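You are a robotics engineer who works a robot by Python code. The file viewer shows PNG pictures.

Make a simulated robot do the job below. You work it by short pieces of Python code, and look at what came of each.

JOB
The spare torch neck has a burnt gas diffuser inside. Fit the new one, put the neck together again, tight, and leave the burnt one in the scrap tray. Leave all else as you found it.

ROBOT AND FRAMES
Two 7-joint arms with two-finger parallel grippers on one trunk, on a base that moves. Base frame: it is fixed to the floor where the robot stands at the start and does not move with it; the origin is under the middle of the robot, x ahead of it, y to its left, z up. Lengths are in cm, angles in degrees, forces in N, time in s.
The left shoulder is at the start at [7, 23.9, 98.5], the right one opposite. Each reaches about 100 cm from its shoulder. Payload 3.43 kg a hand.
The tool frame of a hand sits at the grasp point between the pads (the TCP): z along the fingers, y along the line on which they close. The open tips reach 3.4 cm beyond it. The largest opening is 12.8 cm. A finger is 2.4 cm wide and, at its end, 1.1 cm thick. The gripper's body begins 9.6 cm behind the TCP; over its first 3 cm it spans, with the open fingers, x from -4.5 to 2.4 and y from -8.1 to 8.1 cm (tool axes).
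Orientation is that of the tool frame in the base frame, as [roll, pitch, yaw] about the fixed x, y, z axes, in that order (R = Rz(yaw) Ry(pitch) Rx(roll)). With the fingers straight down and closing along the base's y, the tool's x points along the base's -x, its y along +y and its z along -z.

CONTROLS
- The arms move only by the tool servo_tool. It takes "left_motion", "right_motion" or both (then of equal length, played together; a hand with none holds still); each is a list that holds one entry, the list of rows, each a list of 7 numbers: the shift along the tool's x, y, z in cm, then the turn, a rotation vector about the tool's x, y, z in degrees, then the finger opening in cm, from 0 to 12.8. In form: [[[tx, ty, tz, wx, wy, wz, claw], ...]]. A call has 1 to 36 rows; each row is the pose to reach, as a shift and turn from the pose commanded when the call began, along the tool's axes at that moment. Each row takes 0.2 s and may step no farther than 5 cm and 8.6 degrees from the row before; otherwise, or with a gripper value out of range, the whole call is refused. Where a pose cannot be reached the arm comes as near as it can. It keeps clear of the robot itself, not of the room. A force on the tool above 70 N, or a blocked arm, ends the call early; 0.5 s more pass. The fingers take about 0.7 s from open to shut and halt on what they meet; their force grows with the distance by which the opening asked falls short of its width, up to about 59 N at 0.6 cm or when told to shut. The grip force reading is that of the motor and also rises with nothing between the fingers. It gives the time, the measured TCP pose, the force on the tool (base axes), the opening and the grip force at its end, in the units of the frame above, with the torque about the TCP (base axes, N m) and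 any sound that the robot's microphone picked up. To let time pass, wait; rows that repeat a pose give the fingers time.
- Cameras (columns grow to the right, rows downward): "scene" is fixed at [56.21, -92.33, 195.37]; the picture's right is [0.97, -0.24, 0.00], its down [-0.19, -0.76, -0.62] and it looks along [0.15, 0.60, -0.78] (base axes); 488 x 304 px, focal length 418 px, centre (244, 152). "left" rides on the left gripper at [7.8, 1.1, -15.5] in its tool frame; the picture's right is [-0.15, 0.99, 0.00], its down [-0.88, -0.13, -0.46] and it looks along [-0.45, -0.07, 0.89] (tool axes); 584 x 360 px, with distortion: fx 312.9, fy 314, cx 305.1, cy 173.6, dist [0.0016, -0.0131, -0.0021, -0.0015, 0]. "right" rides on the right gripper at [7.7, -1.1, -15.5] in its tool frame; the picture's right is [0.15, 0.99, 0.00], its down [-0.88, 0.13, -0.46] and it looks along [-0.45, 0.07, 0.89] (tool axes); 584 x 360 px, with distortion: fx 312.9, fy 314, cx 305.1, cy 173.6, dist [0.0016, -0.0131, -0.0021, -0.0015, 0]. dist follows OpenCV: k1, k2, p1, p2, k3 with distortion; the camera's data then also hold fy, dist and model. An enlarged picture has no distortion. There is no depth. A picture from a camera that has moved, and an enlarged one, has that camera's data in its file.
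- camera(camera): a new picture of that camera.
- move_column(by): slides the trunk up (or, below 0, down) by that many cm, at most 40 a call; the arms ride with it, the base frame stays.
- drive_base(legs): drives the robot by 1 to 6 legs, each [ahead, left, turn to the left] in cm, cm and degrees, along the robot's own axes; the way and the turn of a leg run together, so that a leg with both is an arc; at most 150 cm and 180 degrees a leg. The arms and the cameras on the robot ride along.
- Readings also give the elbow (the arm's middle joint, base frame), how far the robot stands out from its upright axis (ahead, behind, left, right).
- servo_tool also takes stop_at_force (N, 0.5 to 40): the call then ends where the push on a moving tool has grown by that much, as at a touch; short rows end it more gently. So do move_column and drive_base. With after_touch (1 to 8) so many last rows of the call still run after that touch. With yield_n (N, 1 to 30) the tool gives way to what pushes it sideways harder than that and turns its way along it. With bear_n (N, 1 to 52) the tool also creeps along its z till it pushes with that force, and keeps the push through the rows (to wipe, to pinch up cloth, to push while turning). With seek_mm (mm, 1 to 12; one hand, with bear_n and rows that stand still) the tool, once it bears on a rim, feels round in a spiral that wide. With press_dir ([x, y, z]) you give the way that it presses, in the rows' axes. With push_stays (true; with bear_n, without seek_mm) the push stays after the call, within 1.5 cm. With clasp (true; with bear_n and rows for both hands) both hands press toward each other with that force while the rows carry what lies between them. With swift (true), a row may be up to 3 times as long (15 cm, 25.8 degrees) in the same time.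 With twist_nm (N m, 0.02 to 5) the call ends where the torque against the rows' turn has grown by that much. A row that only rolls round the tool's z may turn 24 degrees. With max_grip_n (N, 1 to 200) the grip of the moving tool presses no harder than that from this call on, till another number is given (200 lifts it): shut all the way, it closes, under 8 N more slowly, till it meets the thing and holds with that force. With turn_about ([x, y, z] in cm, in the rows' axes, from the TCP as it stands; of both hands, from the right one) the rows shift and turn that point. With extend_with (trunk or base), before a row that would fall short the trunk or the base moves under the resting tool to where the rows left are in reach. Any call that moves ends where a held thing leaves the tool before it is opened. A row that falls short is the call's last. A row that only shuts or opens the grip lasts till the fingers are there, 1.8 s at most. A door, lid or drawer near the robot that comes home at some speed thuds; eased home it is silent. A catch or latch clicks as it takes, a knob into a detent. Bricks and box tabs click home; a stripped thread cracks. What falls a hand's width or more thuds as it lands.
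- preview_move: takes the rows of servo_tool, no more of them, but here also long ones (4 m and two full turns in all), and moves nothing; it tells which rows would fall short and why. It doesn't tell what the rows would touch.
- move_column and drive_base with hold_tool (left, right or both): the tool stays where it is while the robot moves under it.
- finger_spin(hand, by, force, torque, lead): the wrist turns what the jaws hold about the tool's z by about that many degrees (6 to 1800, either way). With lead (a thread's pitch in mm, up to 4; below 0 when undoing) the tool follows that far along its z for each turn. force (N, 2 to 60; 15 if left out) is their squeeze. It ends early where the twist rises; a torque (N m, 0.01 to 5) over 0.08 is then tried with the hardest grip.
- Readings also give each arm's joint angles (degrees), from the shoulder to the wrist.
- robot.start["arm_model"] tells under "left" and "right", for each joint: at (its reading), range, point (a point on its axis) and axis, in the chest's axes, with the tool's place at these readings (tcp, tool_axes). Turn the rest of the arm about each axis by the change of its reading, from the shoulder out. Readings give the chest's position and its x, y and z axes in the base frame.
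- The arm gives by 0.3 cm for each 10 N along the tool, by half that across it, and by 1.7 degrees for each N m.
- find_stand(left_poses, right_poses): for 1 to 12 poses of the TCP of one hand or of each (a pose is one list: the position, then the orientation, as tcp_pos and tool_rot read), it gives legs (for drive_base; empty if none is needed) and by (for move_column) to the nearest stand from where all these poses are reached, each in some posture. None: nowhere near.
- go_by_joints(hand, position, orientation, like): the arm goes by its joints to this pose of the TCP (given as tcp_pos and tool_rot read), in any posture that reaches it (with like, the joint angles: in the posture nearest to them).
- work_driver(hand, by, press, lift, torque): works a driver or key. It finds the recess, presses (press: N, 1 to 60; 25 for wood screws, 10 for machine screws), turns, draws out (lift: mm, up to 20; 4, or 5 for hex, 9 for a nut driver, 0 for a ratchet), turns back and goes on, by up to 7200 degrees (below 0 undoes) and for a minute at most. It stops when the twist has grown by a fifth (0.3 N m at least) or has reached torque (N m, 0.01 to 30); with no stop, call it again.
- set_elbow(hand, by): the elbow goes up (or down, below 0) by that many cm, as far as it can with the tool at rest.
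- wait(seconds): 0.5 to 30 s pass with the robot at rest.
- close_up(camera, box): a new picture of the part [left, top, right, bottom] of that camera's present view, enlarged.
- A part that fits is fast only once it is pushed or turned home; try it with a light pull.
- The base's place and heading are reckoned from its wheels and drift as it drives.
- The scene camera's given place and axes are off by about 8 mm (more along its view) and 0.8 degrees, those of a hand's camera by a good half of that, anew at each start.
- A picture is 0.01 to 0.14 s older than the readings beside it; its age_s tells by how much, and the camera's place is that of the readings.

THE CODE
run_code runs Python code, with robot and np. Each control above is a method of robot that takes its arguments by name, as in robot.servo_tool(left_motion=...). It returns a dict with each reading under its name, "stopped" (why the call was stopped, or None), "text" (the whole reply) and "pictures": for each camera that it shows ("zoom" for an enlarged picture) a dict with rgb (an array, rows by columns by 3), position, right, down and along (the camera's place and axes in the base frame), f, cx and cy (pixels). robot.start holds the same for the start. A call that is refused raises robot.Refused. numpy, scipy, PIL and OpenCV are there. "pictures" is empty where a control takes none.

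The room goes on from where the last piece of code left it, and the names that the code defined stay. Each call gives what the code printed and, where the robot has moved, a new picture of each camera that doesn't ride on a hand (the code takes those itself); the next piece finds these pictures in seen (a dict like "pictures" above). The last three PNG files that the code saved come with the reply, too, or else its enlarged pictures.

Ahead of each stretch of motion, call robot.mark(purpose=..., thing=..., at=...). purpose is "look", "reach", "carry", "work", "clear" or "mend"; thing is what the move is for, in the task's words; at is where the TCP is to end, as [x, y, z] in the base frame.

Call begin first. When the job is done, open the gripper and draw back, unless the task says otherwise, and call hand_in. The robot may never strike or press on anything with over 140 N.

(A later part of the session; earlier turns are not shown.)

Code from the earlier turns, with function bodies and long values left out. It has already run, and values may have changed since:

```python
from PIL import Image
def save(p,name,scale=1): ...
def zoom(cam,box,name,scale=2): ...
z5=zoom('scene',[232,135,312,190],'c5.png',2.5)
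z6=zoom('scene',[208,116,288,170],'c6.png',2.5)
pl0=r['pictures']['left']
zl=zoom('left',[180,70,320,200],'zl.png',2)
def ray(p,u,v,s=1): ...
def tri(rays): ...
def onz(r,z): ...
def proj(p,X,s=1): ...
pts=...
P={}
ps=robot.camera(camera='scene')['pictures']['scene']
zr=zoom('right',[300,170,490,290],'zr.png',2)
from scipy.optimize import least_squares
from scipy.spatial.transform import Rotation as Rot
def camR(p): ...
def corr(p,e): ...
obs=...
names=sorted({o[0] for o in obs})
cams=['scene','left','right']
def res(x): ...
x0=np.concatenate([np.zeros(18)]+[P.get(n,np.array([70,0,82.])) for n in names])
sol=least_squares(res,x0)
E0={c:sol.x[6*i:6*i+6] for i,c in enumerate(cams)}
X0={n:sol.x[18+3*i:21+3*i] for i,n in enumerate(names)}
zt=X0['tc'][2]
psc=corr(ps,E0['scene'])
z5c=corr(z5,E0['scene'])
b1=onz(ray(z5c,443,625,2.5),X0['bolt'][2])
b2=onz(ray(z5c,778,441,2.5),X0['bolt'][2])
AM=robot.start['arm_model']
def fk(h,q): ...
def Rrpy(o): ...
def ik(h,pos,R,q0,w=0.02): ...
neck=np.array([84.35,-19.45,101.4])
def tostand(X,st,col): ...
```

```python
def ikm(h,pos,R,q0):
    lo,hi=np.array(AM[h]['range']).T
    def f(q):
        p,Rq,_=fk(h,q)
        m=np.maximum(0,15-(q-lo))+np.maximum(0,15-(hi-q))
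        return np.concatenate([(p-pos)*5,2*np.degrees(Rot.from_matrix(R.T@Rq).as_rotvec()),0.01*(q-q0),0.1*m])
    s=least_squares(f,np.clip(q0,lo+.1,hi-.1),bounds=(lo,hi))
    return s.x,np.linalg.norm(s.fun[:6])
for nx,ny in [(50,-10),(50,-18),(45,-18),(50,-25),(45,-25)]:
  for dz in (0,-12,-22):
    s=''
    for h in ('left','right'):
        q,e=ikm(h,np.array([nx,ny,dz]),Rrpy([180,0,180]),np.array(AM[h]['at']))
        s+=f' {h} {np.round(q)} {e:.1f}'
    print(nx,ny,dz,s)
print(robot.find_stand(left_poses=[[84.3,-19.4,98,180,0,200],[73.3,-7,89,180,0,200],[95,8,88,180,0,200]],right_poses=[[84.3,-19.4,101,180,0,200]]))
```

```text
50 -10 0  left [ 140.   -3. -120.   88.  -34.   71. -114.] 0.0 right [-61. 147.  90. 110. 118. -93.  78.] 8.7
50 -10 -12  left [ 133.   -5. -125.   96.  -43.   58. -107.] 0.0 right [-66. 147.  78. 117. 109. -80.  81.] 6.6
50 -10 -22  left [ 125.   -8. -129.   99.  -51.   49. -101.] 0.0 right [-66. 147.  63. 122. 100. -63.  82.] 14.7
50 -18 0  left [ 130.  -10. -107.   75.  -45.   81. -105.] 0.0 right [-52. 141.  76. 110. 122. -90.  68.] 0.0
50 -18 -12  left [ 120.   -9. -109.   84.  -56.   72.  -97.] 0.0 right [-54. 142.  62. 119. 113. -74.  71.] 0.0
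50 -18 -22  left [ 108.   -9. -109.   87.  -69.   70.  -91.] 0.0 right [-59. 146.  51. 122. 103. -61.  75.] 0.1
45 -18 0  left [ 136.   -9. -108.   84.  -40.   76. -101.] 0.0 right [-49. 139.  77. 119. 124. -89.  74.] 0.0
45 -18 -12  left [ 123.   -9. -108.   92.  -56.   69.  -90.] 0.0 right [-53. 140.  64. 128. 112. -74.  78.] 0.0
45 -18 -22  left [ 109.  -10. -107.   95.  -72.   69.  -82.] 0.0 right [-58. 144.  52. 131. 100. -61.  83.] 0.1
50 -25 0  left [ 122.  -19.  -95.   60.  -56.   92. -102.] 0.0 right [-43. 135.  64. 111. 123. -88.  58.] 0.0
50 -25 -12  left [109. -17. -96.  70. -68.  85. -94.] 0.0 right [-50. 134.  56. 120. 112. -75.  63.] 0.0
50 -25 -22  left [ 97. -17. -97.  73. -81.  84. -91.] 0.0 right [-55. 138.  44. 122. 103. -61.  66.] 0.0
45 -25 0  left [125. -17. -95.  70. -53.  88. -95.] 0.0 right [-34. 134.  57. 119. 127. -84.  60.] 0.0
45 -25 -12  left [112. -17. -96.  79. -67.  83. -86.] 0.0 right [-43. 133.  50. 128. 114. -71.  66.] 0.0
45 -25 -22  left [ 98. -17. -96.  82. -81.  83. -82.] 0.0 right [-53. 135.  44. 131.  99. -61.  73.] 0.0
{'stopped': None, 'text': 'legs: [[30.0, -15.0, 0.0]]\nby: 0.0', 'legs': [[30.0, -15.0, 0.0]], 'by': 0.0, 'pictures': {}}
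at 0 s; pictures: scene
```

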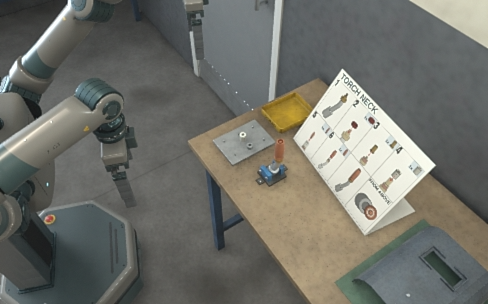

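```python
st=(36.5,-41,20)
q=np.array(AM['left']['at'])
for X in [neck+[0,0,12],neck+[0,0,-4],[73.3,-7,89],[84.5,-2.8,89],[77.4,-.9,87],[94,8,88]]:
    q,e=ikm('left',tostand(X,st,0),Rrpy([180,0,200]),q); print(np.round(q),round(e,2))
leg=Rrpy([0,0,-10])@np.array([36.4,-41,0])/0.995
print(leg)
robot.mark(purpose='reach',thing='torch neck',at=[94.7,-7.9,120.6])
r=robot.drive_base(legs=[[float(leg[0]),float(leg[1]),20.0]])
print(r['text']); print(r['pictures'].keys())
last=r
pl1=robot.camera(camera='left')['pictures']['left']; save(pl1,'left.png',2)
```

```text
[ 151.    9. -127.   80.  -28.   89. -111.] 0.01
[ 145.   10. -131.  100.  -35.   66. -104.] 0.0
[ 141.   35. -132.  124.  -58.   64.  -94.] 0.0
[ 132.   30. -131.  102.  -56.   70. -107.] 0.0
[ 135.   39. -132.  115.  -62.   69. -102.] 0.0
[ 120.   28. -128.   73.  -58.   79. -127.] 0.01
[ 28.87 -46.93   0.  ]
clock: 3.6
left_tcp_pos: [95.75, -8.69, 120.46]
left_tool_rot: [180.0, 0.0, -159.8]
left_ft_force: [-0.8, 0.0, 0.9]
left_wrist_torque: [0.02, 0.02, 0.03]
left_opening: 12.8
left_finger_force: 0.0
left_joint angles: [135.5, 1.6, -122.9, 30.8, -41.6, 115.1, -153.4]
left_elbow: [65.66, -7.46, 127.85]
right_tcp_pos: [88.05, -55.74, 114.98]
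right_tool_rot: [179.8, -0.2, -159.8]
right_ft_force: [-0.8, 0.1, 0.1]
right_wrist_torque: [0.03, 0.0, -0.01]
right_opening: 12.8
right_finger_force: 0.1
right_joint angles: [-6.4, 143.8, 34.5, 101.6, 146.8, -94.2, 34.6]
right_elbow: [66.89, -81.99, 133.74]
trunk travel left (down, up): [-46.5, 47.5]
robot x, y, heading: [37.75, -42.11, 20.2]
stands out: [71.7, 29.9, 31.2, 56.7]
chest position: [37.92, -41.89, 98.34]
chest axes: [[0.9384, 0.3455, -0.0037], [-0.3455, 0.9384, 0.0015], [0.004, -0.0001, 1.0]]
dict_keys([])
at 4 s; pictures: scene, left.png
```

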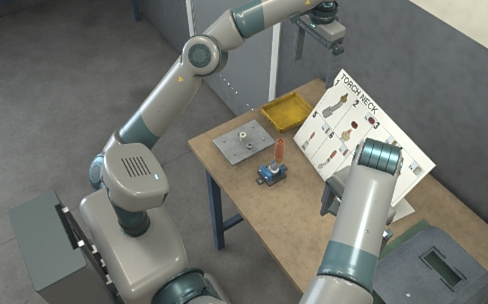

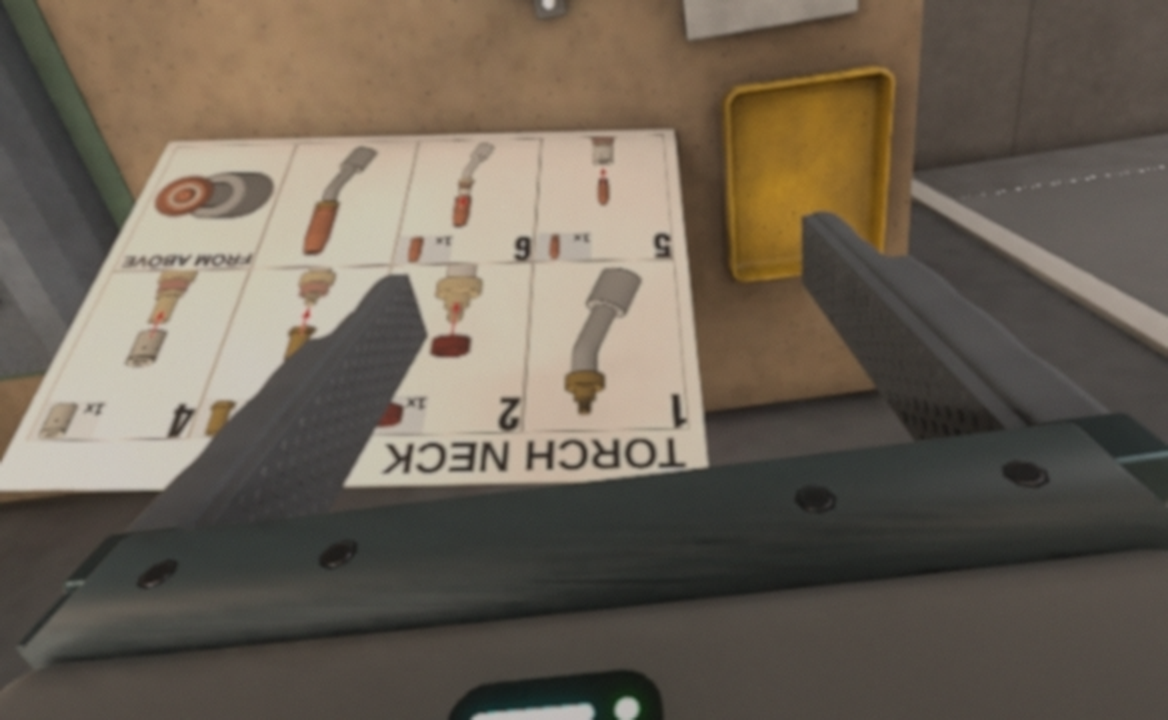

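```python
def zoomrot(cam,box,name,scale=2):
    p=robot.close_up(camera=cam,box=box)['pictures']['zoom']
    im=Image.fromarray(p['rgb']).rotate(180); im.resize((int(im.width*scale),int(im.height*scale)),Image.LANCZOS).save(name); return p
_=zoomrot('left',[200,62,345,135],'a.png')
_=zoomrot('left',[205,128,345,215],'b.png')
zl1=zoom('left',[255,0,475,145],'c.png')
pose1=(np.array(last['left_tcp_pos']),Rrpy(last['left_tool_rot']))
```

```text
at 4 s; pictures: a.png, b.png, c.png
```

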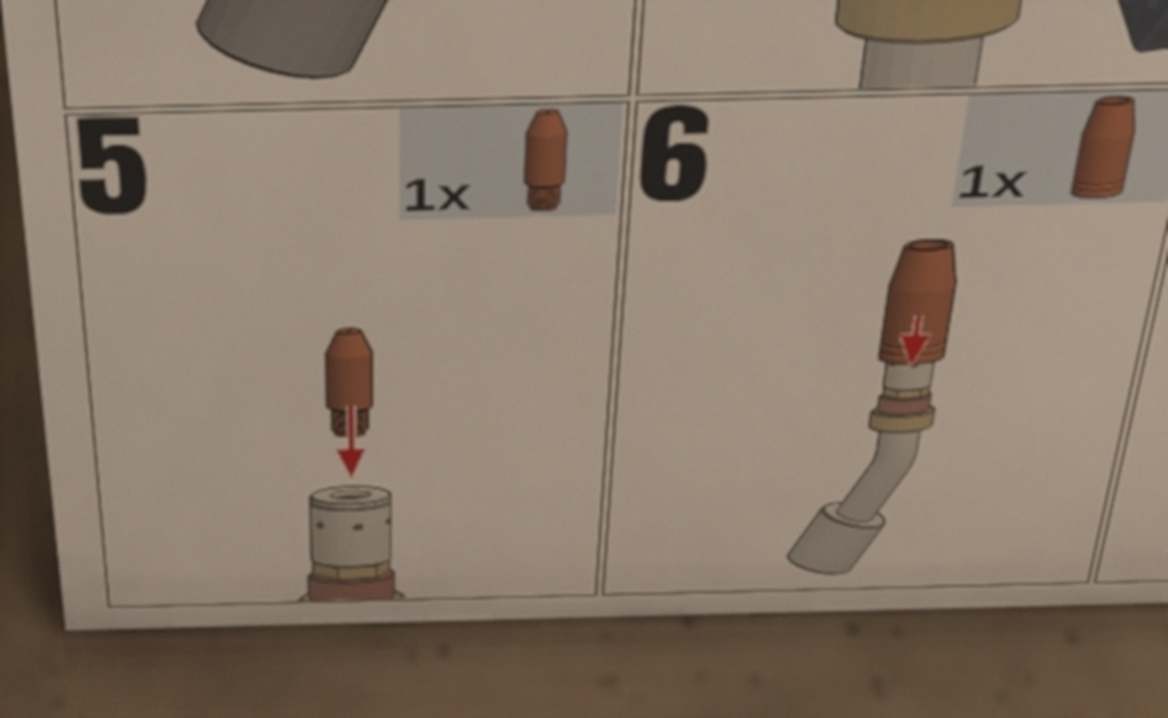

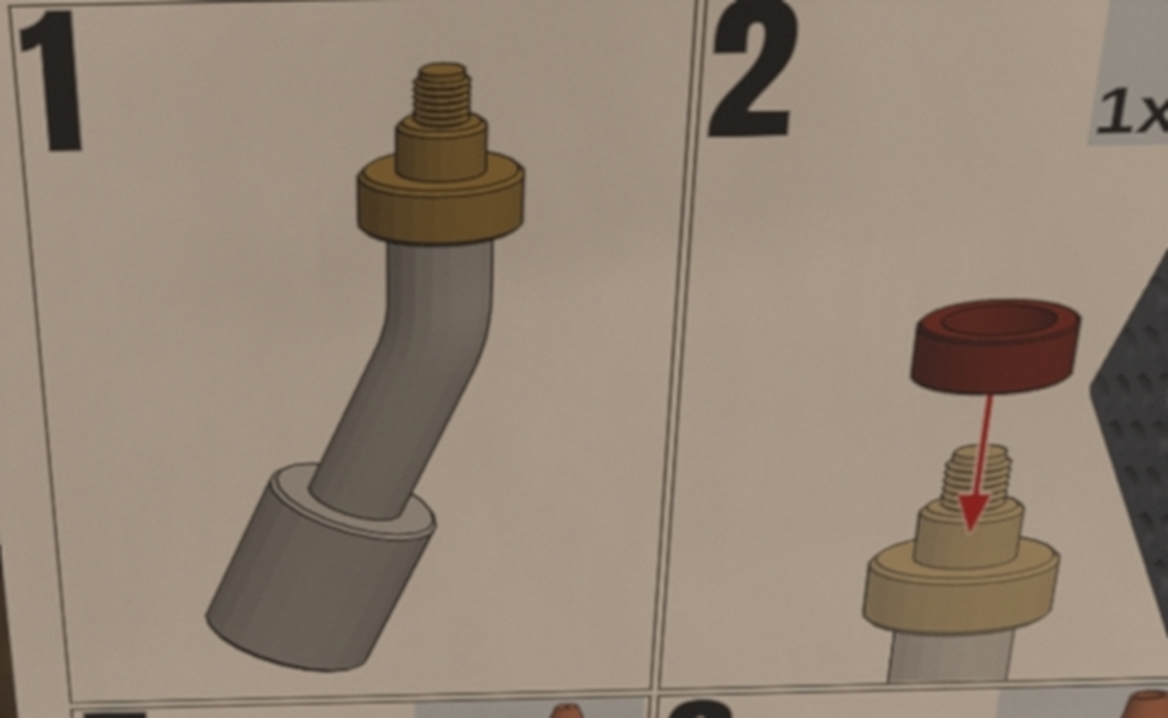

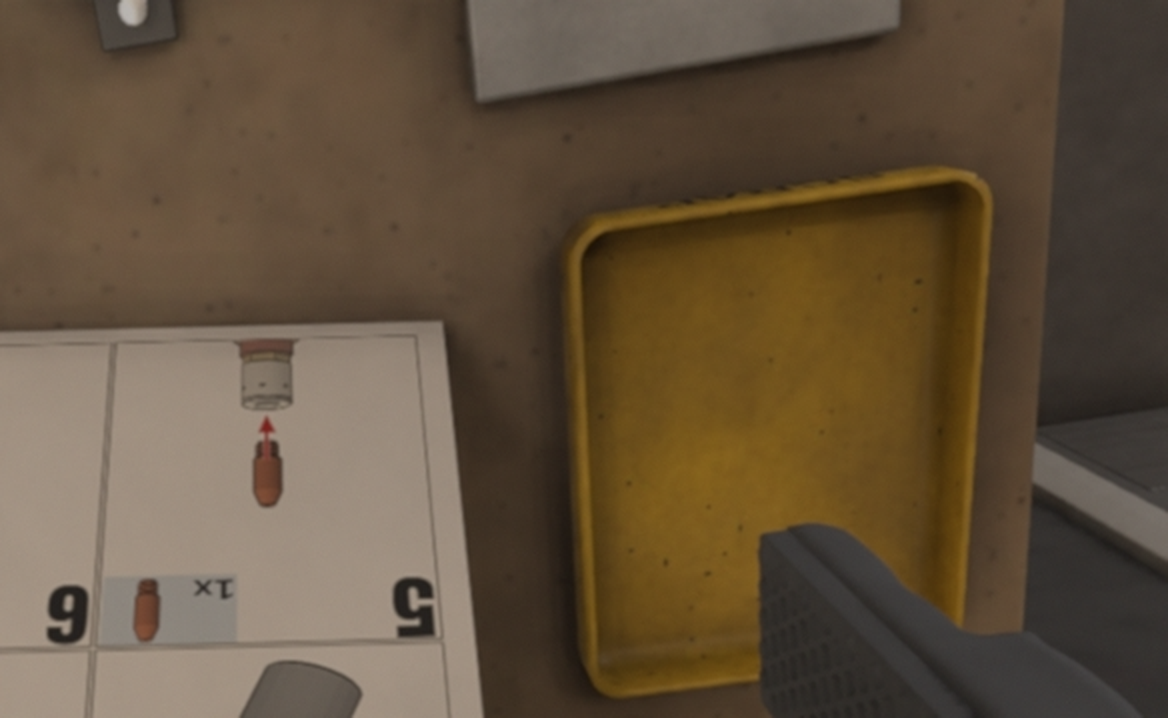

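```python
zc=corr(zl1,E0['left'])
print('k4',onz(ray(zc,476,101,2),82.5),'k3',onz(ray(zc,899,28,2),82.5),'b2',onz(ray(zc,132,12,2),82.4))
from scipy.spatial.transform import Slerp
def Ry(yaw): return Rrpy([180,0,yaw])
CMD={'p':np.array(last['left_tcp_pos'],float),'R':Rrpy(last['left_tool_rot']),'o':12.8}
LOG=[]
def show(r):
    print('t',r['clock'],'stop',r['stopped'],'pos',r['left_tcp_pos'],'rot',r['left_tool_rot'],'F',r['left_ft_force'],'T',r['left_wrist_torque'],'op',r['left_opening'],'gf',r['left_finger_force'],'q',r['left_joint angles'])
    for l in r['text'].split('\n'):
        if not l.startswith(('clock','left_','right_','trunk travel','robot x','stands out','chest')): print('   ',l)
def rows_of(poses):
    out=[]
    for p,R,o in poses:
        t=CMD['R'].T@(p-CMD['p']); w=np.degrees(Rot.from_matrix(CMD['R'].T@R).as_rotvec())
        out.append([float(v) for v in (*t,*w,o)])
    return out
def send(poses,**kw):
    global last
    r=robot.servo_tool(left_motion=[rows_of(poses)],**kw); last=r; LOG.append(r)
    CMD['p'],CMD['R'],CMD['o']=np.array(poses[-1][0],float),poses[-1][1],poses[-1][2]
    show(r); return r
def sync(r=None):
    r=r or last
    CMD['p']=np.array(r['left_tcp_pos'],float);CMD['R']=Rrpy(r['left_tool_rot'])
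def path(wps,R=None,o=None,vmax=3.6,rad=3.0,ospan=(0,0.8),rspan=(0,1),n=None):
    pts_=[CMD['p']]+[np.array(w,float) for w in wps]
    dense=[pts_[0]]
    for i in range(1,len(pts_)-1):
        a,b,c=pts_[i-1:i+2]
        la,lc=np.linalg.norm(a-b),np.linalg.norm(c-b)
        ra=min(rad,la*(0.5 if i>1 else 0.9));rc=min(rad,lc*(0.5 if i<len(pts_)-2 else 0.9))
        s=b+(a-b)/la*ra;e=b+(c-b)/lc*rc
        for t in np.linspace(0,1,12): dense.append((1-t)**2*s+2*t*(1-t)*b+t*t*e)
    dense.append(pts_[-1]);dense=np.array(dense)
    d=np.concatenate([[0],np.cumsum(np.linalg.norm(np.diff(dense,axis=0),axis=1)+1e-9)])
    R=CMD['R'] if R is None else R; o=CMD['o'] if o is None else o
    w=Rot.from_matrix(CMD['R'].T@R).as_rotvec();ang=np.degrees(np.linalg.norm(w))
    if n is None: n=int(max(2,np.ceil(d[-1]*1.57/vmax),np.ceil(ang*1.57/8.2/(rspan[1]-rspan[0]))))
    out=[]
    for k in range(1,n+1):
        s=0.5-0.5*np.cos(np.pi*k/n)
        p=np.array([np.interp(s*d[-1],d,dense[:,j]) for j in range(3)])
        so=np.clip((s-ospan[0])/(ospan[1]-ospan[0]),0,1);sr=np.clip((s-rspan[0])/(rspan[1]-rspan[0]),0,1)
        out.append((p,CMD['R']@Rot.from_rotvec(w*sr).as_matrix(),CMD['o']+(o-CMD['o'])*so))
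    return out
def boxat(p,X,w,E=None):
    u,v=proj(corr(p,E) if E is not None else p,X)
    H,W=p['rgb'].shape[:2];h=w*H/W
    l=np.clip(u-w/2,0,W-w);t=np.clip(v-h/2,0,H-h)
    return [int(round(l)),int(round(t)),int(round(l+w)),int(round(t+h))]
robot.mark(purpose='reach',thing='nozzle',at=[84.4,-19.4,98])
r=send(path([[84.5,-14.5,114]],R=Ry(210),o=8.5))
print(r['pictures'].keys())
pl2=robot.camera(camera='left')['pictures']['left']; save(pl2,'left.png',2)
```

```text
k4 [88.52 -4.13 82.5 ] k3 [83.97  8.05 82.5 ] b2 [ 88.27 -15.05  82.4 ]
t 6.3 stop None pos [84.3, -14.53, 114.25] rot [179.8, 0.1, -149.8] F [0.9, 0.6, 0.2] T [-0.01, 0.01, 0.01] op 8.5 gf 0.0 q [149.4, 16.9, -122.5, 82.0, -34.7, 92.9, -120.7]
    left joints allow a turn about the tool's z of: [70.0, -310.0]
dict_keys([])
at 6 s; pictures: scene, left.png
```

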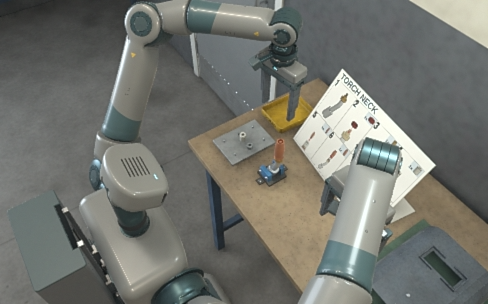

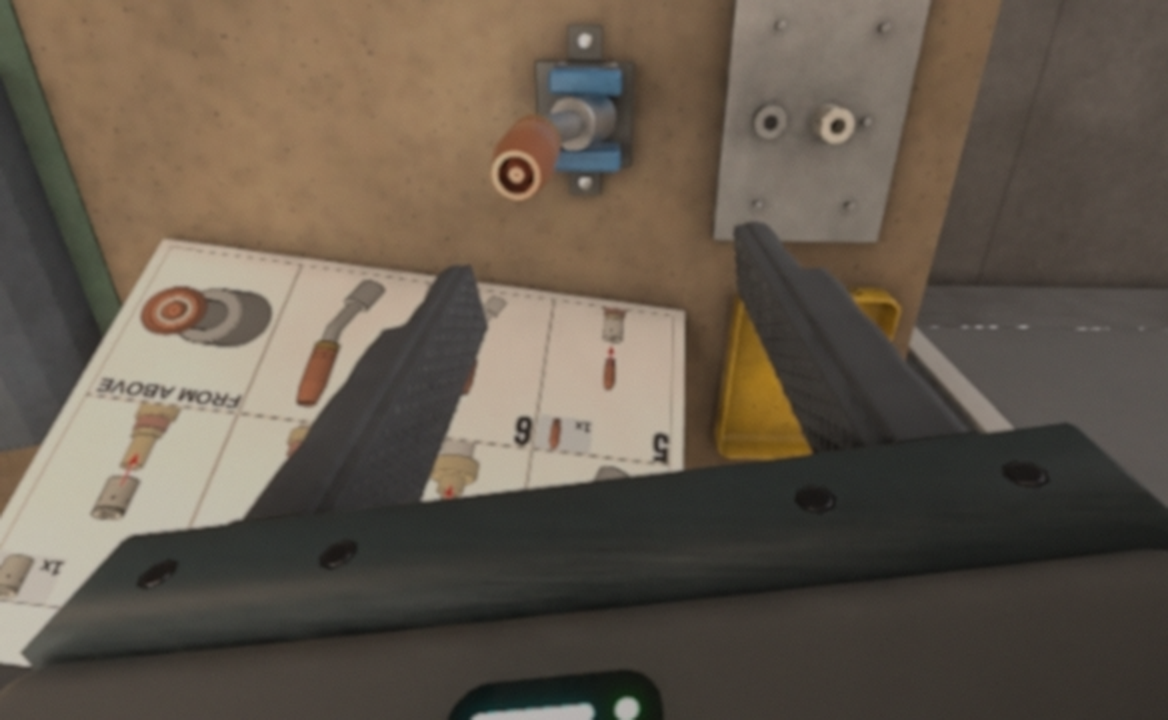

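```python
pose2=(np.array(last['left_tcp_pos']),Rrpy(last['left_tool_rot']))
z2a=zoom('left',[205,8,361,104],'a.png')
z2b=zoom('left',[310,0,510,124],'b.png')
z2f=zoom('left',[200,90,420,200],'c.png')
for z in (z2a,z2b,z2f): print(z['position'],z['along'],z['f'])
print(pose2[1].T@(z2a['position']-pose2[0]), pose1[1].T@(zl1['position']-pose1[0]))
print(np.round(pose2[1].T@camR(z2a),4).tolist(),np.round(pose1[1].T@camR(zl1),4).tolist())
```

```text
[ 77.07 -17.48 129.62] [ 0.42  0.17 -0.89] 1172.9
[ 77.07 -17.48 129.62] [ 0.42  0.17 -0.89] 905.5
[ 77.07 -17.48 129.62] [ 0.42  0.17 -0.89] 830.1
[  7.71   1.14 -15.38] [  7.7    1.22 -15.63]
[[-0.1479, -0.8802, -0.4509], [0.989, -0.1314, -0.0678], [0.0004, -0.456, 0.89]] [[-0.1465, -0.8815, -0.4489], [0.9892, -0.131, -0.0656], [-0.001, -0.4537, 0.8912]]
at 6 s; pictures: a.png, b.png, c.png
```

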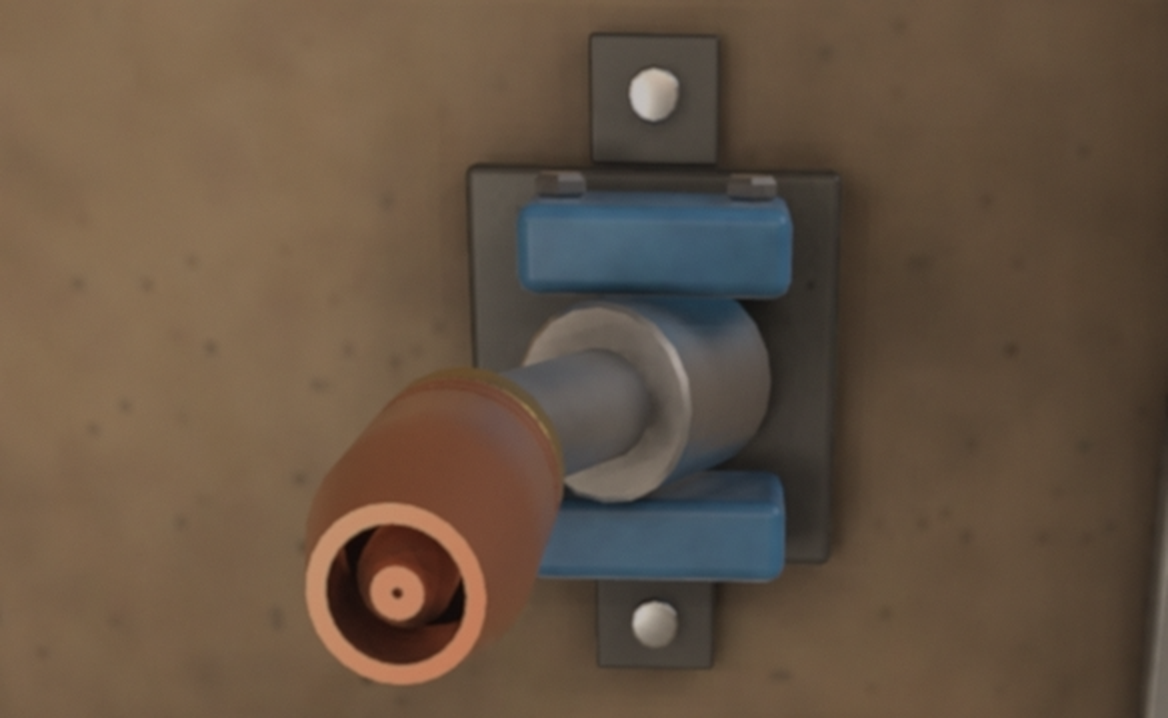

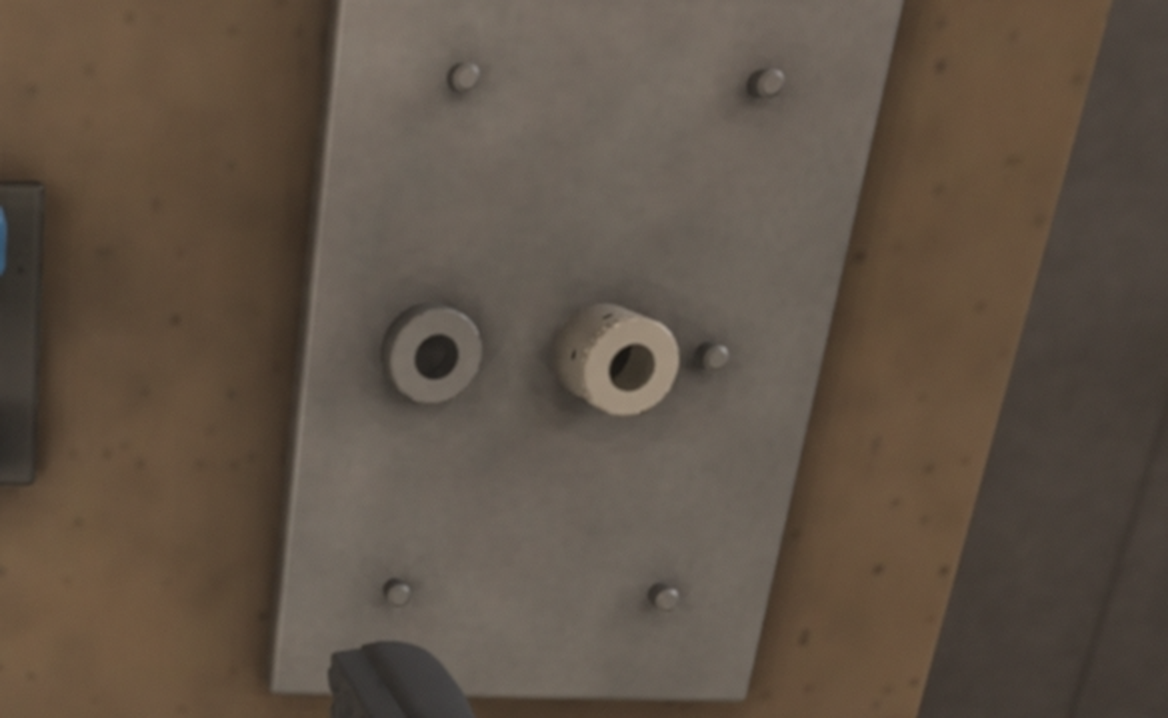

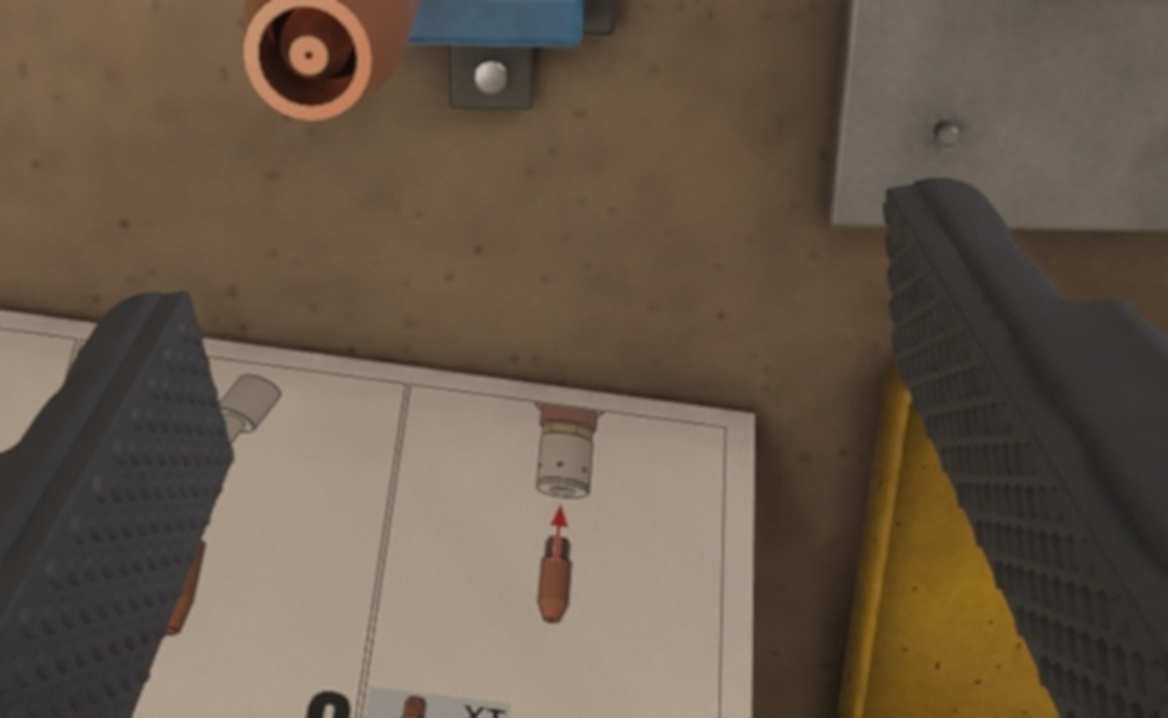

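```python
OBS=[]  # name, cam, pic, scale, uv, group
for n,c,p,s,uv in obs:
    if n!='tc': OBS.append((n,c,p,s,uv,'pre' if c!='scene' else 'sc'))
OBS+=[('bolt2','scene',z5,2.5,(778,441),'sc'),('noz','scene',z5,2.5,(727,90),'sc'),
('k4','left',zl1,2,(476,101),'v1'),('k3','left',zl1,2,(899,28),'v1'),('bolt2','left',zl1,2,(132,12),'v1'),
('bolt','left',z2a,2,(654,94),'v2'),('bolt2','left',z2a,2,(655,624),'v2'),('noz','left',z2a,2,(396,594),'v2'),
('B','left',z2b,2,(465,76),'v2'),('A','left',z2b,2,(769,82),'v2'),('sock','left',z2b,2,(436,356),'v2'),('diff','left',z2b,2,(632,367),'v2'),('C','left',z2b,2,(715,356),'v2'),('E','left',z2b,2,(398,593),'v2'),('D','left',z2b,2,(667,597),'v2'),('k4','left',z2b,2,(272,692),'v2'),('k3','left',z2b,2,(746,698),'v2')]
MOUNTp=np.array([7.75,1.15,-15.48]); MOUNTR=Rot.from_matrix([pose2[1].T@camR(z2a),pose1[1].T@camR(zl1),Rrpy([-180,0,-180]).T@camR(pl0)]).mean().as_matrix()
def toolpic(p):
    q=dict(p);q['position']=MOUNTp;q['right'],q['down'],q['along']=MOUNTR.T;return q
FING=[(z2f,2,(187,292),(1,-1),8.5),(z2f,2,(234,457),(-1,-1),8.5),(z2f,2,(887,190),(1,1),8.5),(z2f,2,(895,355),(-1,1),8.5),(zl1,2,(761,536),(1,1),12.8),(zl1,2,(762,705),(-1,1),12.8),(zl,2,(329,370),(1,-1),12.8),(zl,2,(384,539),(-1,-1),12.8)]
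XP=dict(X0);XP['noz']=neck.copy();XP['bolt2']=b2
def bundle(verbose=True):
    global EC,XP,GE,FP
    names=sorted({o[0] for o in OBS});groups=sorted({o[5] for o in OBS}-{'sc'})
    def unpack(x):
        E={c:x[6*i:6*i+6] for i,c in enumerate(cams)};k=18
        G={g:x[k+6*i:k+6*i+6] for i,g in enumerate(groups)};k+=6*len(groups)
        X={n:x[k+3*i:k+3*i+3] for i,n in enumerate(names)};k+=3*len(names)
        return E,G,X,x[k:k+3],x[k+3:]
    def res(x,det=False):
        E,G,X,dr,fp=unpack(x);r=[];cache={}
        for n,c,p,s,uv,g in OBS:
            if id(p) not in cache:
                q=corr(p,E[c]); 
                if g!='sc': q=corr(q,G[g])
                cache[id(p)]=q
            Y=X[n]
            if g in('pre','sc'): Y=Rrpy([0,0,dr[2]])@(Y-[37,-42,0])+[37+dr[0],-42+dr[1],0]
            e=(proj(cache[id(p)],Y,s)-uv); r+=list(e/2.0)
            if det and np.linalg.norm(e)>3.5: print('  res',n,g,e)
        for p,s,uv,(sx,sy),o in FING:
            e=proj(corr(toolpic(p),E['left']),[sx*fp[0],sy*(o/2+fp[1]),fp[2]],s)-uv; r+=list(e/4.0)
            if det: print('  fing',e)
        r+=[(fp[0]-1.2)/0.1,fp[1]/0.1,(fp[2]-3.4)/0.05]
        for c in cams:
            k=1 if c=='scene' else 0.55
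            r+=list(E[c][:3]/(0.6*k))+list(E[c][3:]/(0.55*k))
        for g in groups: r+=list(G[g][:3]/0.05)+list(G[g][3:]/0.07)
        r+=list(dr/[0.8,0.8,0.5])
        for g in (['A','B','C','D','E'],['k1','k2','k3','k4'],['bolt','bolt2']):
            zz=np.array([X[n][2] for n in g]); r+=list((zz-zz.mean())/0.02)
        return np.array(r)
    x0=np.concatenate([np.zeros(18+6*len(groups))]+[XP.get(n,neck) for n in names]+[np.zeros(3),[1.2,0,3.4]])
    sol=least_squares(res,x0,loss='soft_l1',f_scale=2)
    EC,GE,X,dr,FP=unpack(sol.x);XP.update(X);EC['drift']=dr
    cov=np.linalg.inv(sol.jac.T@sol.jac);sd=unpack(np.sqrt(np.diag(cov)))
    if verbose:
        res(sol.x,True);print('cost',sol.cost,'drift',dr,'fp',FP)
        for c in cams: print(c,EC[c],sd[0][c])
        for n in names: print(n,X[n],sd[2][n])
bundle()
```

```text
res bolt2 sc [-4.19  0.95]
  fing [ 2.15 -0.39]
  fing [-0.59 -1.37]
  fing [-1.79  0.33]
  fing [0.93 9.24]
  fing [ 0.31 -0.24]
  fing [ 0.85 -4.04]
  fing [-0.45 -0.69]
  fing [-0.93 -0.39]
cost 20.39175795653138 drift [-0.27 -0.22 -0.32] fp [1.14 0.04 3.4 ]
scene [ 0.1   0.58  0.1  -0.14 -0.46 -0.53] [0.44 0.5  0.49 0.2  0.2  0.19]
left [ 0.2   0.4  -0.37 -0.71 -0.18  0.12] [0.08 0.08 0.2  0.22 0.2  0.14]
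right [ 0.23 -0.24  0.15  0.29  0.16 -0.12] [0.27 0.28 0.27 0.25 0.23 0.22]
A [71.1   0.24 83.29] [0.14 0.15 0.31]
B [73.55 -6.34 83.28] [0.13 0.14 0.3 ]
C [76.73  2.35 83.29] [0.14 0.16 0.31]
D [82.35  4.46 83.28] [0.15 0.17 0.31]
E [84.81 -2.12 83.28] [0.15 0.15 0.31]
bolt [ 79.26 -18.17  82.35] [0.13 0.12 0.3 ]
bolt2 [ 88.37 -14.78  82.35] [0.15 0.13 0.3 ]
diff [77.67 -0.24 85.38] [0.13 0.15 0.31]
k1 [67.33  1.99 82.47] [0.15 0.16 0.31]
k2 [ 71.9  -10.1   82.48] [0.13 0.14 0.31]
k3 [84.05  8.29 82.48] [0.15 0.18 0.31]
k4 [88.62 -3.85 82.47] [0.15 0.14 0.31]
noz [ 84.69 -18.79 101.33] [0.1  0.07 0.27]
sock [79.21 -4.23 83.94] [0.13 0.14 0.31]
at 6 s; pictures: none, as the robot has not moved
```

```python
from PIL import ImageDraw
def cpic(p,cam):
    q=corr(p,EC[cam])
    if cam=='scene':
        dr=EC['drift'];Rz=Rrpy([0,0,dr[2]])
        q['position']=Rz.T@(q['position']-[37+dr[0],-42+dr[1],0])+[37,-42,0]
        for k in('right','down','along'): q[k]=Rz.T@q[k]
    return q
def overlay(p,cam,circles,name,s=2,points=()):
    q=cpic(p,cam);im=Image.fromarray(p['rgb']);im=im.resize((int(im.width*s),int(im.height*s)),Image.LANCZOS);d=ImageDraw.Draw(im)
    for c,rad in circles:
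        for a in np.linspace(0,2*np.pi,60,endpoint=False):
            u,v=proj(q,np.array(c)+rad*np.array([np.cos(a),np.sin(a),0]),s);d.ellipse([u-1,v-1,u+1,v+1],fill=(0,255,0))
    for X in points:
        u,v=proj(q,X,s);d.line([u-5,v,u+5,v],fill=(0,255,255));d.line([u,v-5,u,v+5],fill=(0,255,255))
    im.save(name)
N=XP['noz'].copy()
C=[(N,1.08),(N-[0,0,2.4],1.5),(N-[0,0,7.6],1.5),(N-[0,0,8.6],1.5),(XP['diff'],1.05),(XP['sock'],1.05),(XP['sock'],0.48)]
overlay(z5,'scene',C,'a.png',2.5);overlay(z2a,'left',C,'b.png');overlay(z2b,'left',C,'c.png')
```

```text
at 6 s; pictures: a.png, b.png, c.png
```

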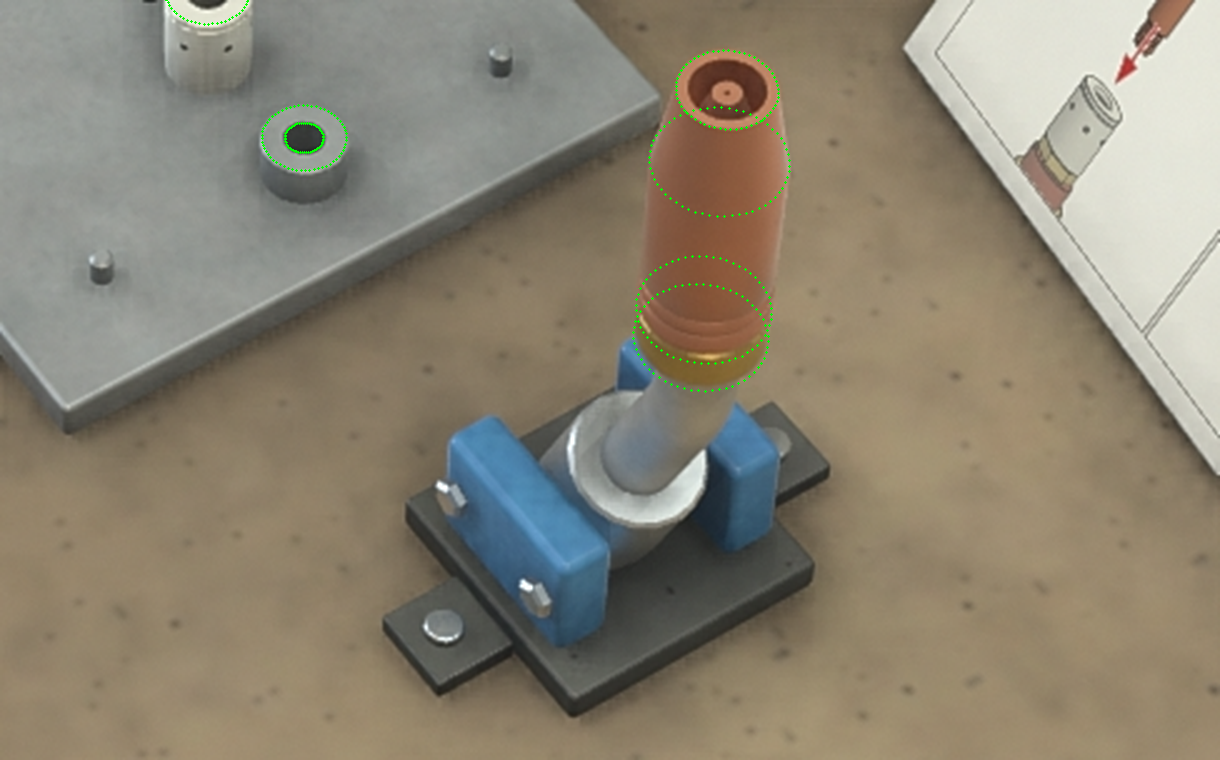

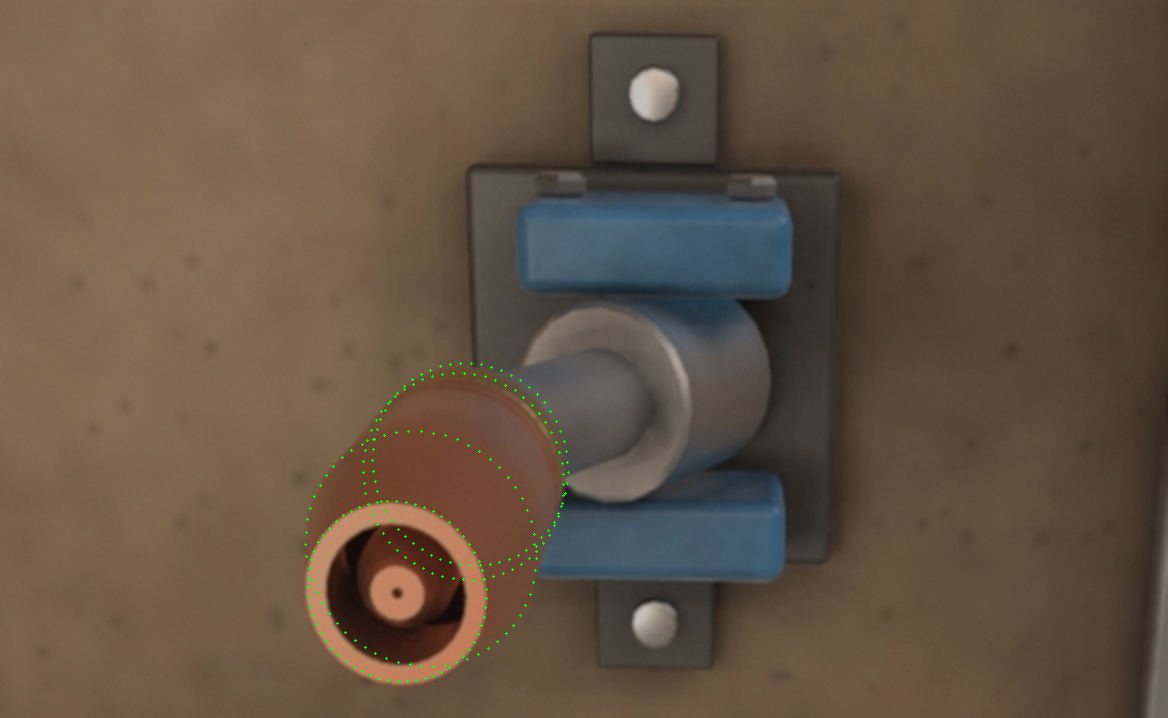

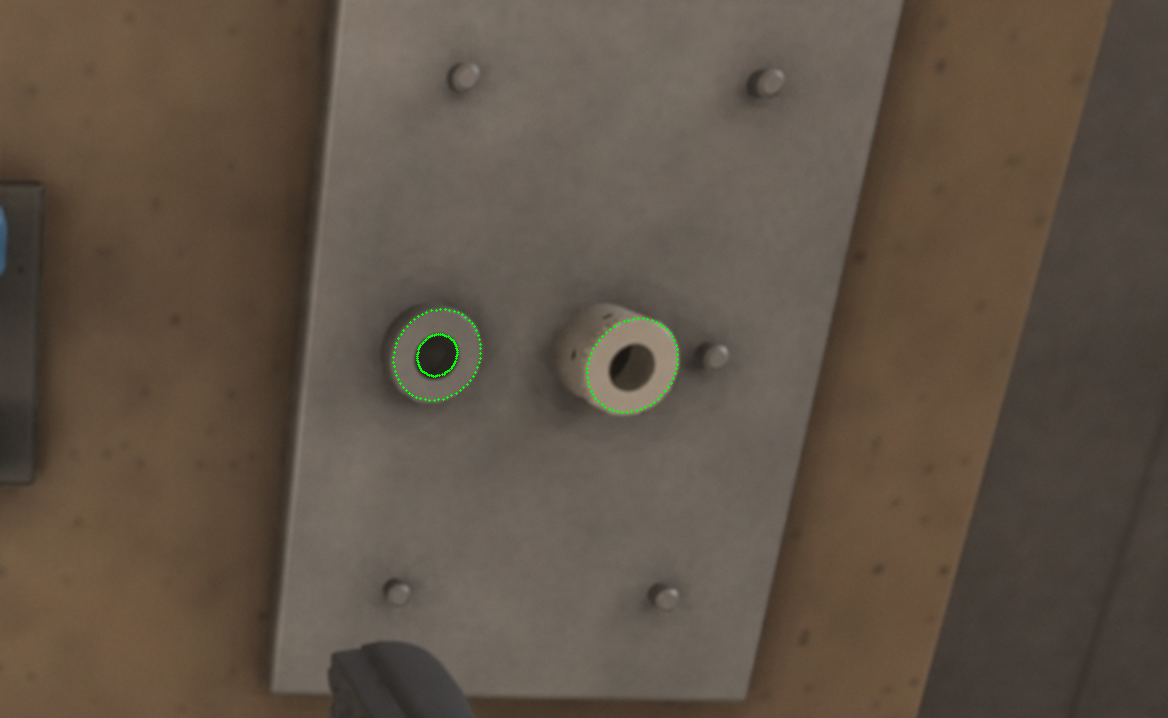

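```python
def camtcp(p):
    R=camR(p)@MOUNTR.T; return np.array(p['position'])-R@MOUNTp,R
def rpy(R): return Rot.from_matrix(R).as_euler('xyz',degrees=True)
print(camtcp(pl1)[0],rpy(camtcp(pl1)[1]),camtcp(pl2)[0],rpy(camtcp(pl2)[1]))
r=send(path([[N[0],N[1],109.5],[N[0],N[1],106.3]],R=Ry(222),o=5.0,rad=2.5))
pl3=robot.camera(camera='left')['pictures']['left']
print(CMD['p'],camtcp(pl3)[0],rpy(camtcp(pl3)[1]))
z3a=zoom('left',boxat(pl3,N-[0,0,1],170,EC['left']),'a.png')
z3b=zoom('left',boxat(pl3,XP['diff'],230,EC['left']),'b.png')
print(proj(cpic(z3a,'left'),N,2))
for n in ('A','B','C','D','E','sock','diff','k3','k4'): print(n,proj(cpic(z3b,'left'),XP[n],2))
```

```text
[ 95.74  -8.59 120.6 ] [ 179.93   -0.08 -159.77] [ 84.36 -14.52 114.16] [ 179.83    0.16 -149.85]
t 7.8 stop None pos [84.56, -18.97, 106.41] rot [180.0, 0.3, -137.9] F [-0.9, 0.0, -0.5] T [-0.02, 0.01, 0.02] op 4.96 gf 0.1 q [146.6, 15.3, -122.2, 93.1, -36.5, 81.1, -101.1]
    left joints allow a turn about the tool's z of: [90.0, -290.0]
[ 84.69 -18.79 106.3 ] [ 84.46 -18.96 106.42] [ 179.97    0.22 -137.89]
[585.36 389.79]
A [758.18 124.51]
B [488.33  55.7 ]
C [640.9  357.93]
D [538.87 561.17]
E [300.16 509.16]
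sock [395.63 306.33]
diff [579.09 359.95]
k3 [577.73 658.4 ]
k4 [154.84 569.27]
at 8 s; pictures: scene, a.png, b.png
```

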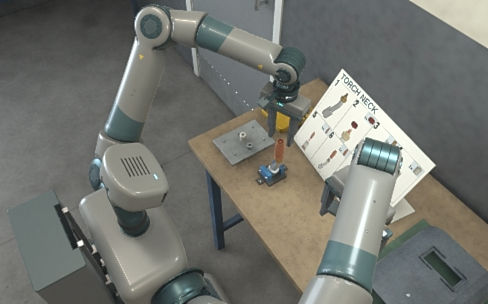

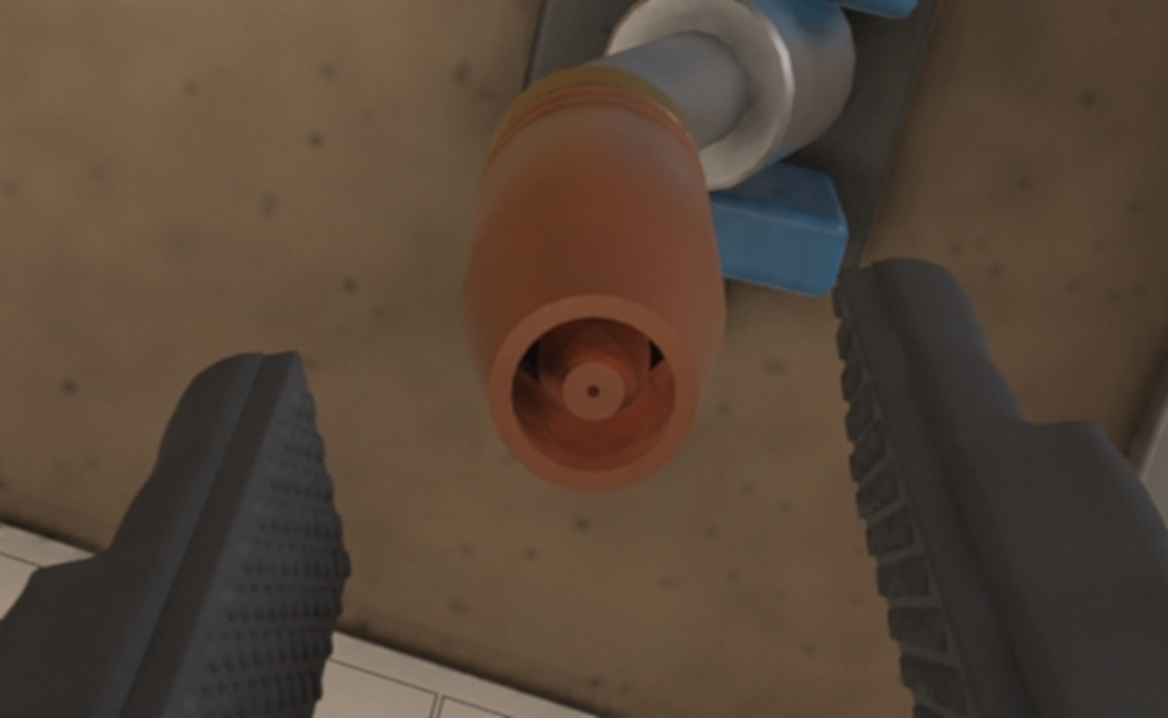

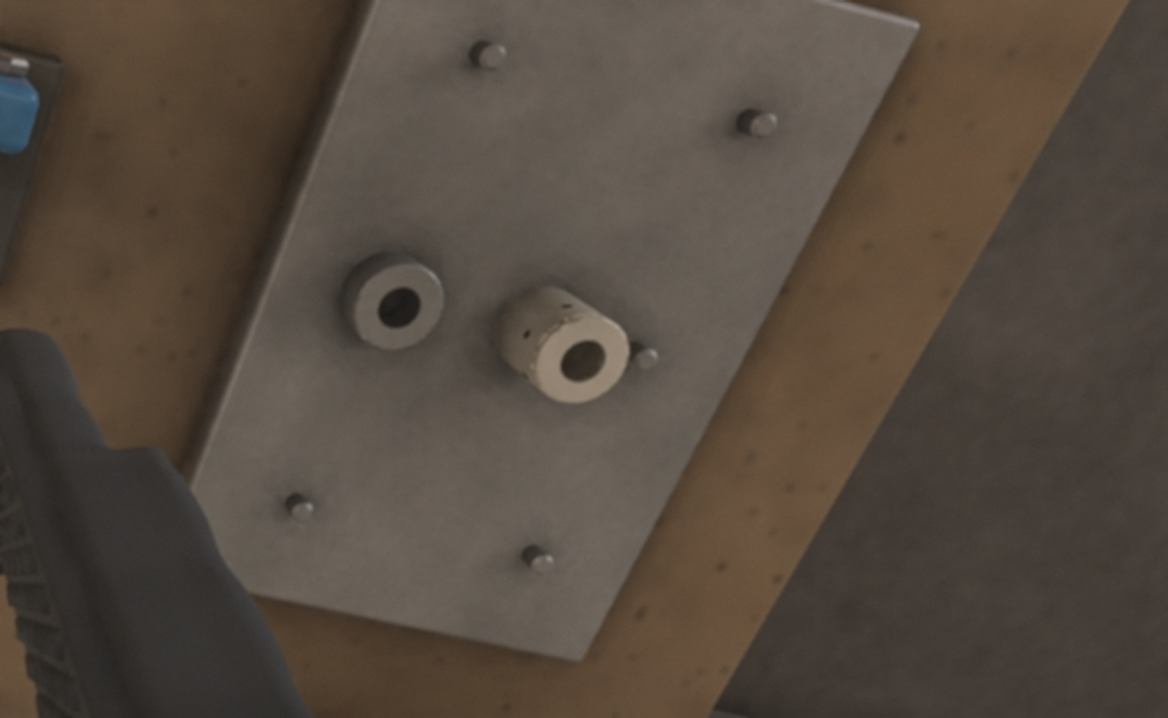

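```python
OBS+=[('noz','left',z3a,2,(594,392),'v3'),('B','left',z3b,2,(492,55),'v3'),('A','left',z3b,2,(764,124),'v3'),('sock','left',z3b,2,(399,307),'v3'),('diff','left',z3b,2,(583,360),'v3'),('C','left',z3b,2,(646,358),'v3'),('E','left',z3b,2,(303,510),'v3'),('D','left',z3b,2,(542,562),'v3'),('k3','left',z3b,2,(581,660),'v3'),('k1','left',z3b,2,(919,24),'v3')]
FING+=[(z3a,2,(297,351),(1,-1),5.0),(z3a,2,(837,269),(1,1),5.0),(z3a,2,(350,570),(-1,-1),5.0)]
FING=[f for f in FING if f[2] not in ((895,355),(762,705))]
bundle(); print(GE)
```

```text
res bolt2 sc [-4.39  0.97]
  fing [ 1.28 -1.2 ]
  fing [-0.67  0.54]
  fing [-0.34 -0.92]
  fing [ 1.17 -1.36]
  fing [-0.79 -1.61]
  fing [-0.34  1.52]
  fing [ 2.06 -0.15]
  fing [-0.58  3.59]
  fing [-1.16 -0.67]
cost 19.597192583048816 drift [-0.28 -0.19 -0.3 ] fp [1.16 0.06 3.4 ]
scene [-0.03  0.36  0.14 -0.18 -0.44 -0.55] [0.41 0.43 0.45 0.18 0.17 0.19]
left [ 0.2   0.4  -0.44 -0.7  -0.19  0.12] [0.06 0.07 0.16 0.16 0.15 0.14]
right [ 0.26 -0.22  0.12  0.26  0.2  -0.13] [0.27 0.27 0.26 0.24 0.23 0.22]
A [71.05  0.22 83.46] [0.11 0.12 0.24]
B [73.51 -6.36 83.45] [0.1  0.11 0.24]
C [76.68  2.32 83.46] [0.11 0.13 0.24]
D [82.3   4.41 83.45] [0.12 0.13 0.24]
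E [84.76 -2.15 83.46] [0.11 0.11 0.24]
bolt [ 79.21 -18.16  82.52] [0.1  0.09 0.24]
bolt2 [ 88.3  -14.78  82.52] [0.11 0.09 0.24]
diff [77.62 -0.27 85.54] [0.11 0.12 0.24]
k1 [67.3   1.96 82.64] [0.12 0.14 0.24]
k2 [ 71.86 -10.11  82.65] [0.11 0.11 0.24]
k3 [84.01  8.24 82.65] [0.13 0.14 0.24]
k4 [88.56 -3.88 82.64] [0.12 0.11 0.24]
noz [ 84.62 -18.78 101.5 ] [0.08 0.05 0.21]
sock [79.16 -4.25 84.1 ] [0.1  0.11 0.24]
{'pre': array([ 0.  ,  0.01, -0.  , -0.01,  0.01, -0.01]), 'v1': array([-0.01, -0.  ,  0.01,  0.  , -0.01, -0.01]), 'v2': array([ 0.03,  0.  , -0.02,  0.01,  0.03,  0.02]), 'v3': array([-0.02, -0.  ,  0.01, -0.01, -0.02, -0.  ])}
at 8 s; pictures: none, as the robot has not moved
```

```python
OFF=np.array([0.17,0.12,-0.13])
N=XP['noz'].copy(); NC=N+OFF
ps_=path([[NC[0],NC[1],98.6]],o=4.2,vmax=2.6)
p,R,o=ps_[-1]
r=send(ps_+[(p,R,0.0),(p,R,0.0),(p,R,0.0)],max_grip_n=45)
pl4=robot.camera(camera='left')['pictures']['left']
print(CMD['p'],camtcp(pl4)[0],rpy(camtcp(pl4)[1]))
print('F tool',CMD['R'].T@np.array(r['left_ft_force']))
z4a=zoom('left',[215,95,395,230],'a.png')
z4s=zoom('scene',[238,120,318,185],'b.png',2.5)
```

```text
t 10.3 stop None pos [84.68, -18.54, 98.68] rot [179.9, 0.0, -137.9] F [2.8, -1.5, 0.4] T [0.01, -0.06, 0.02] op 2.93 gf 40.6 q [142.8, 15.7, -125.0, 101.1, -41.0, 71.6, -97.5]
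    left joints allow a turn about the tool's z of: [90.0, -290.0]
[ 84.79 -18.66  98.6 ] [ 84.64 -18.74  98.71] [ 179.83    0.11 -137.82]
F tool [-1.08 -2.99 -0.4 ]
at 10 s; pictures: scene, a.png, b.png
```

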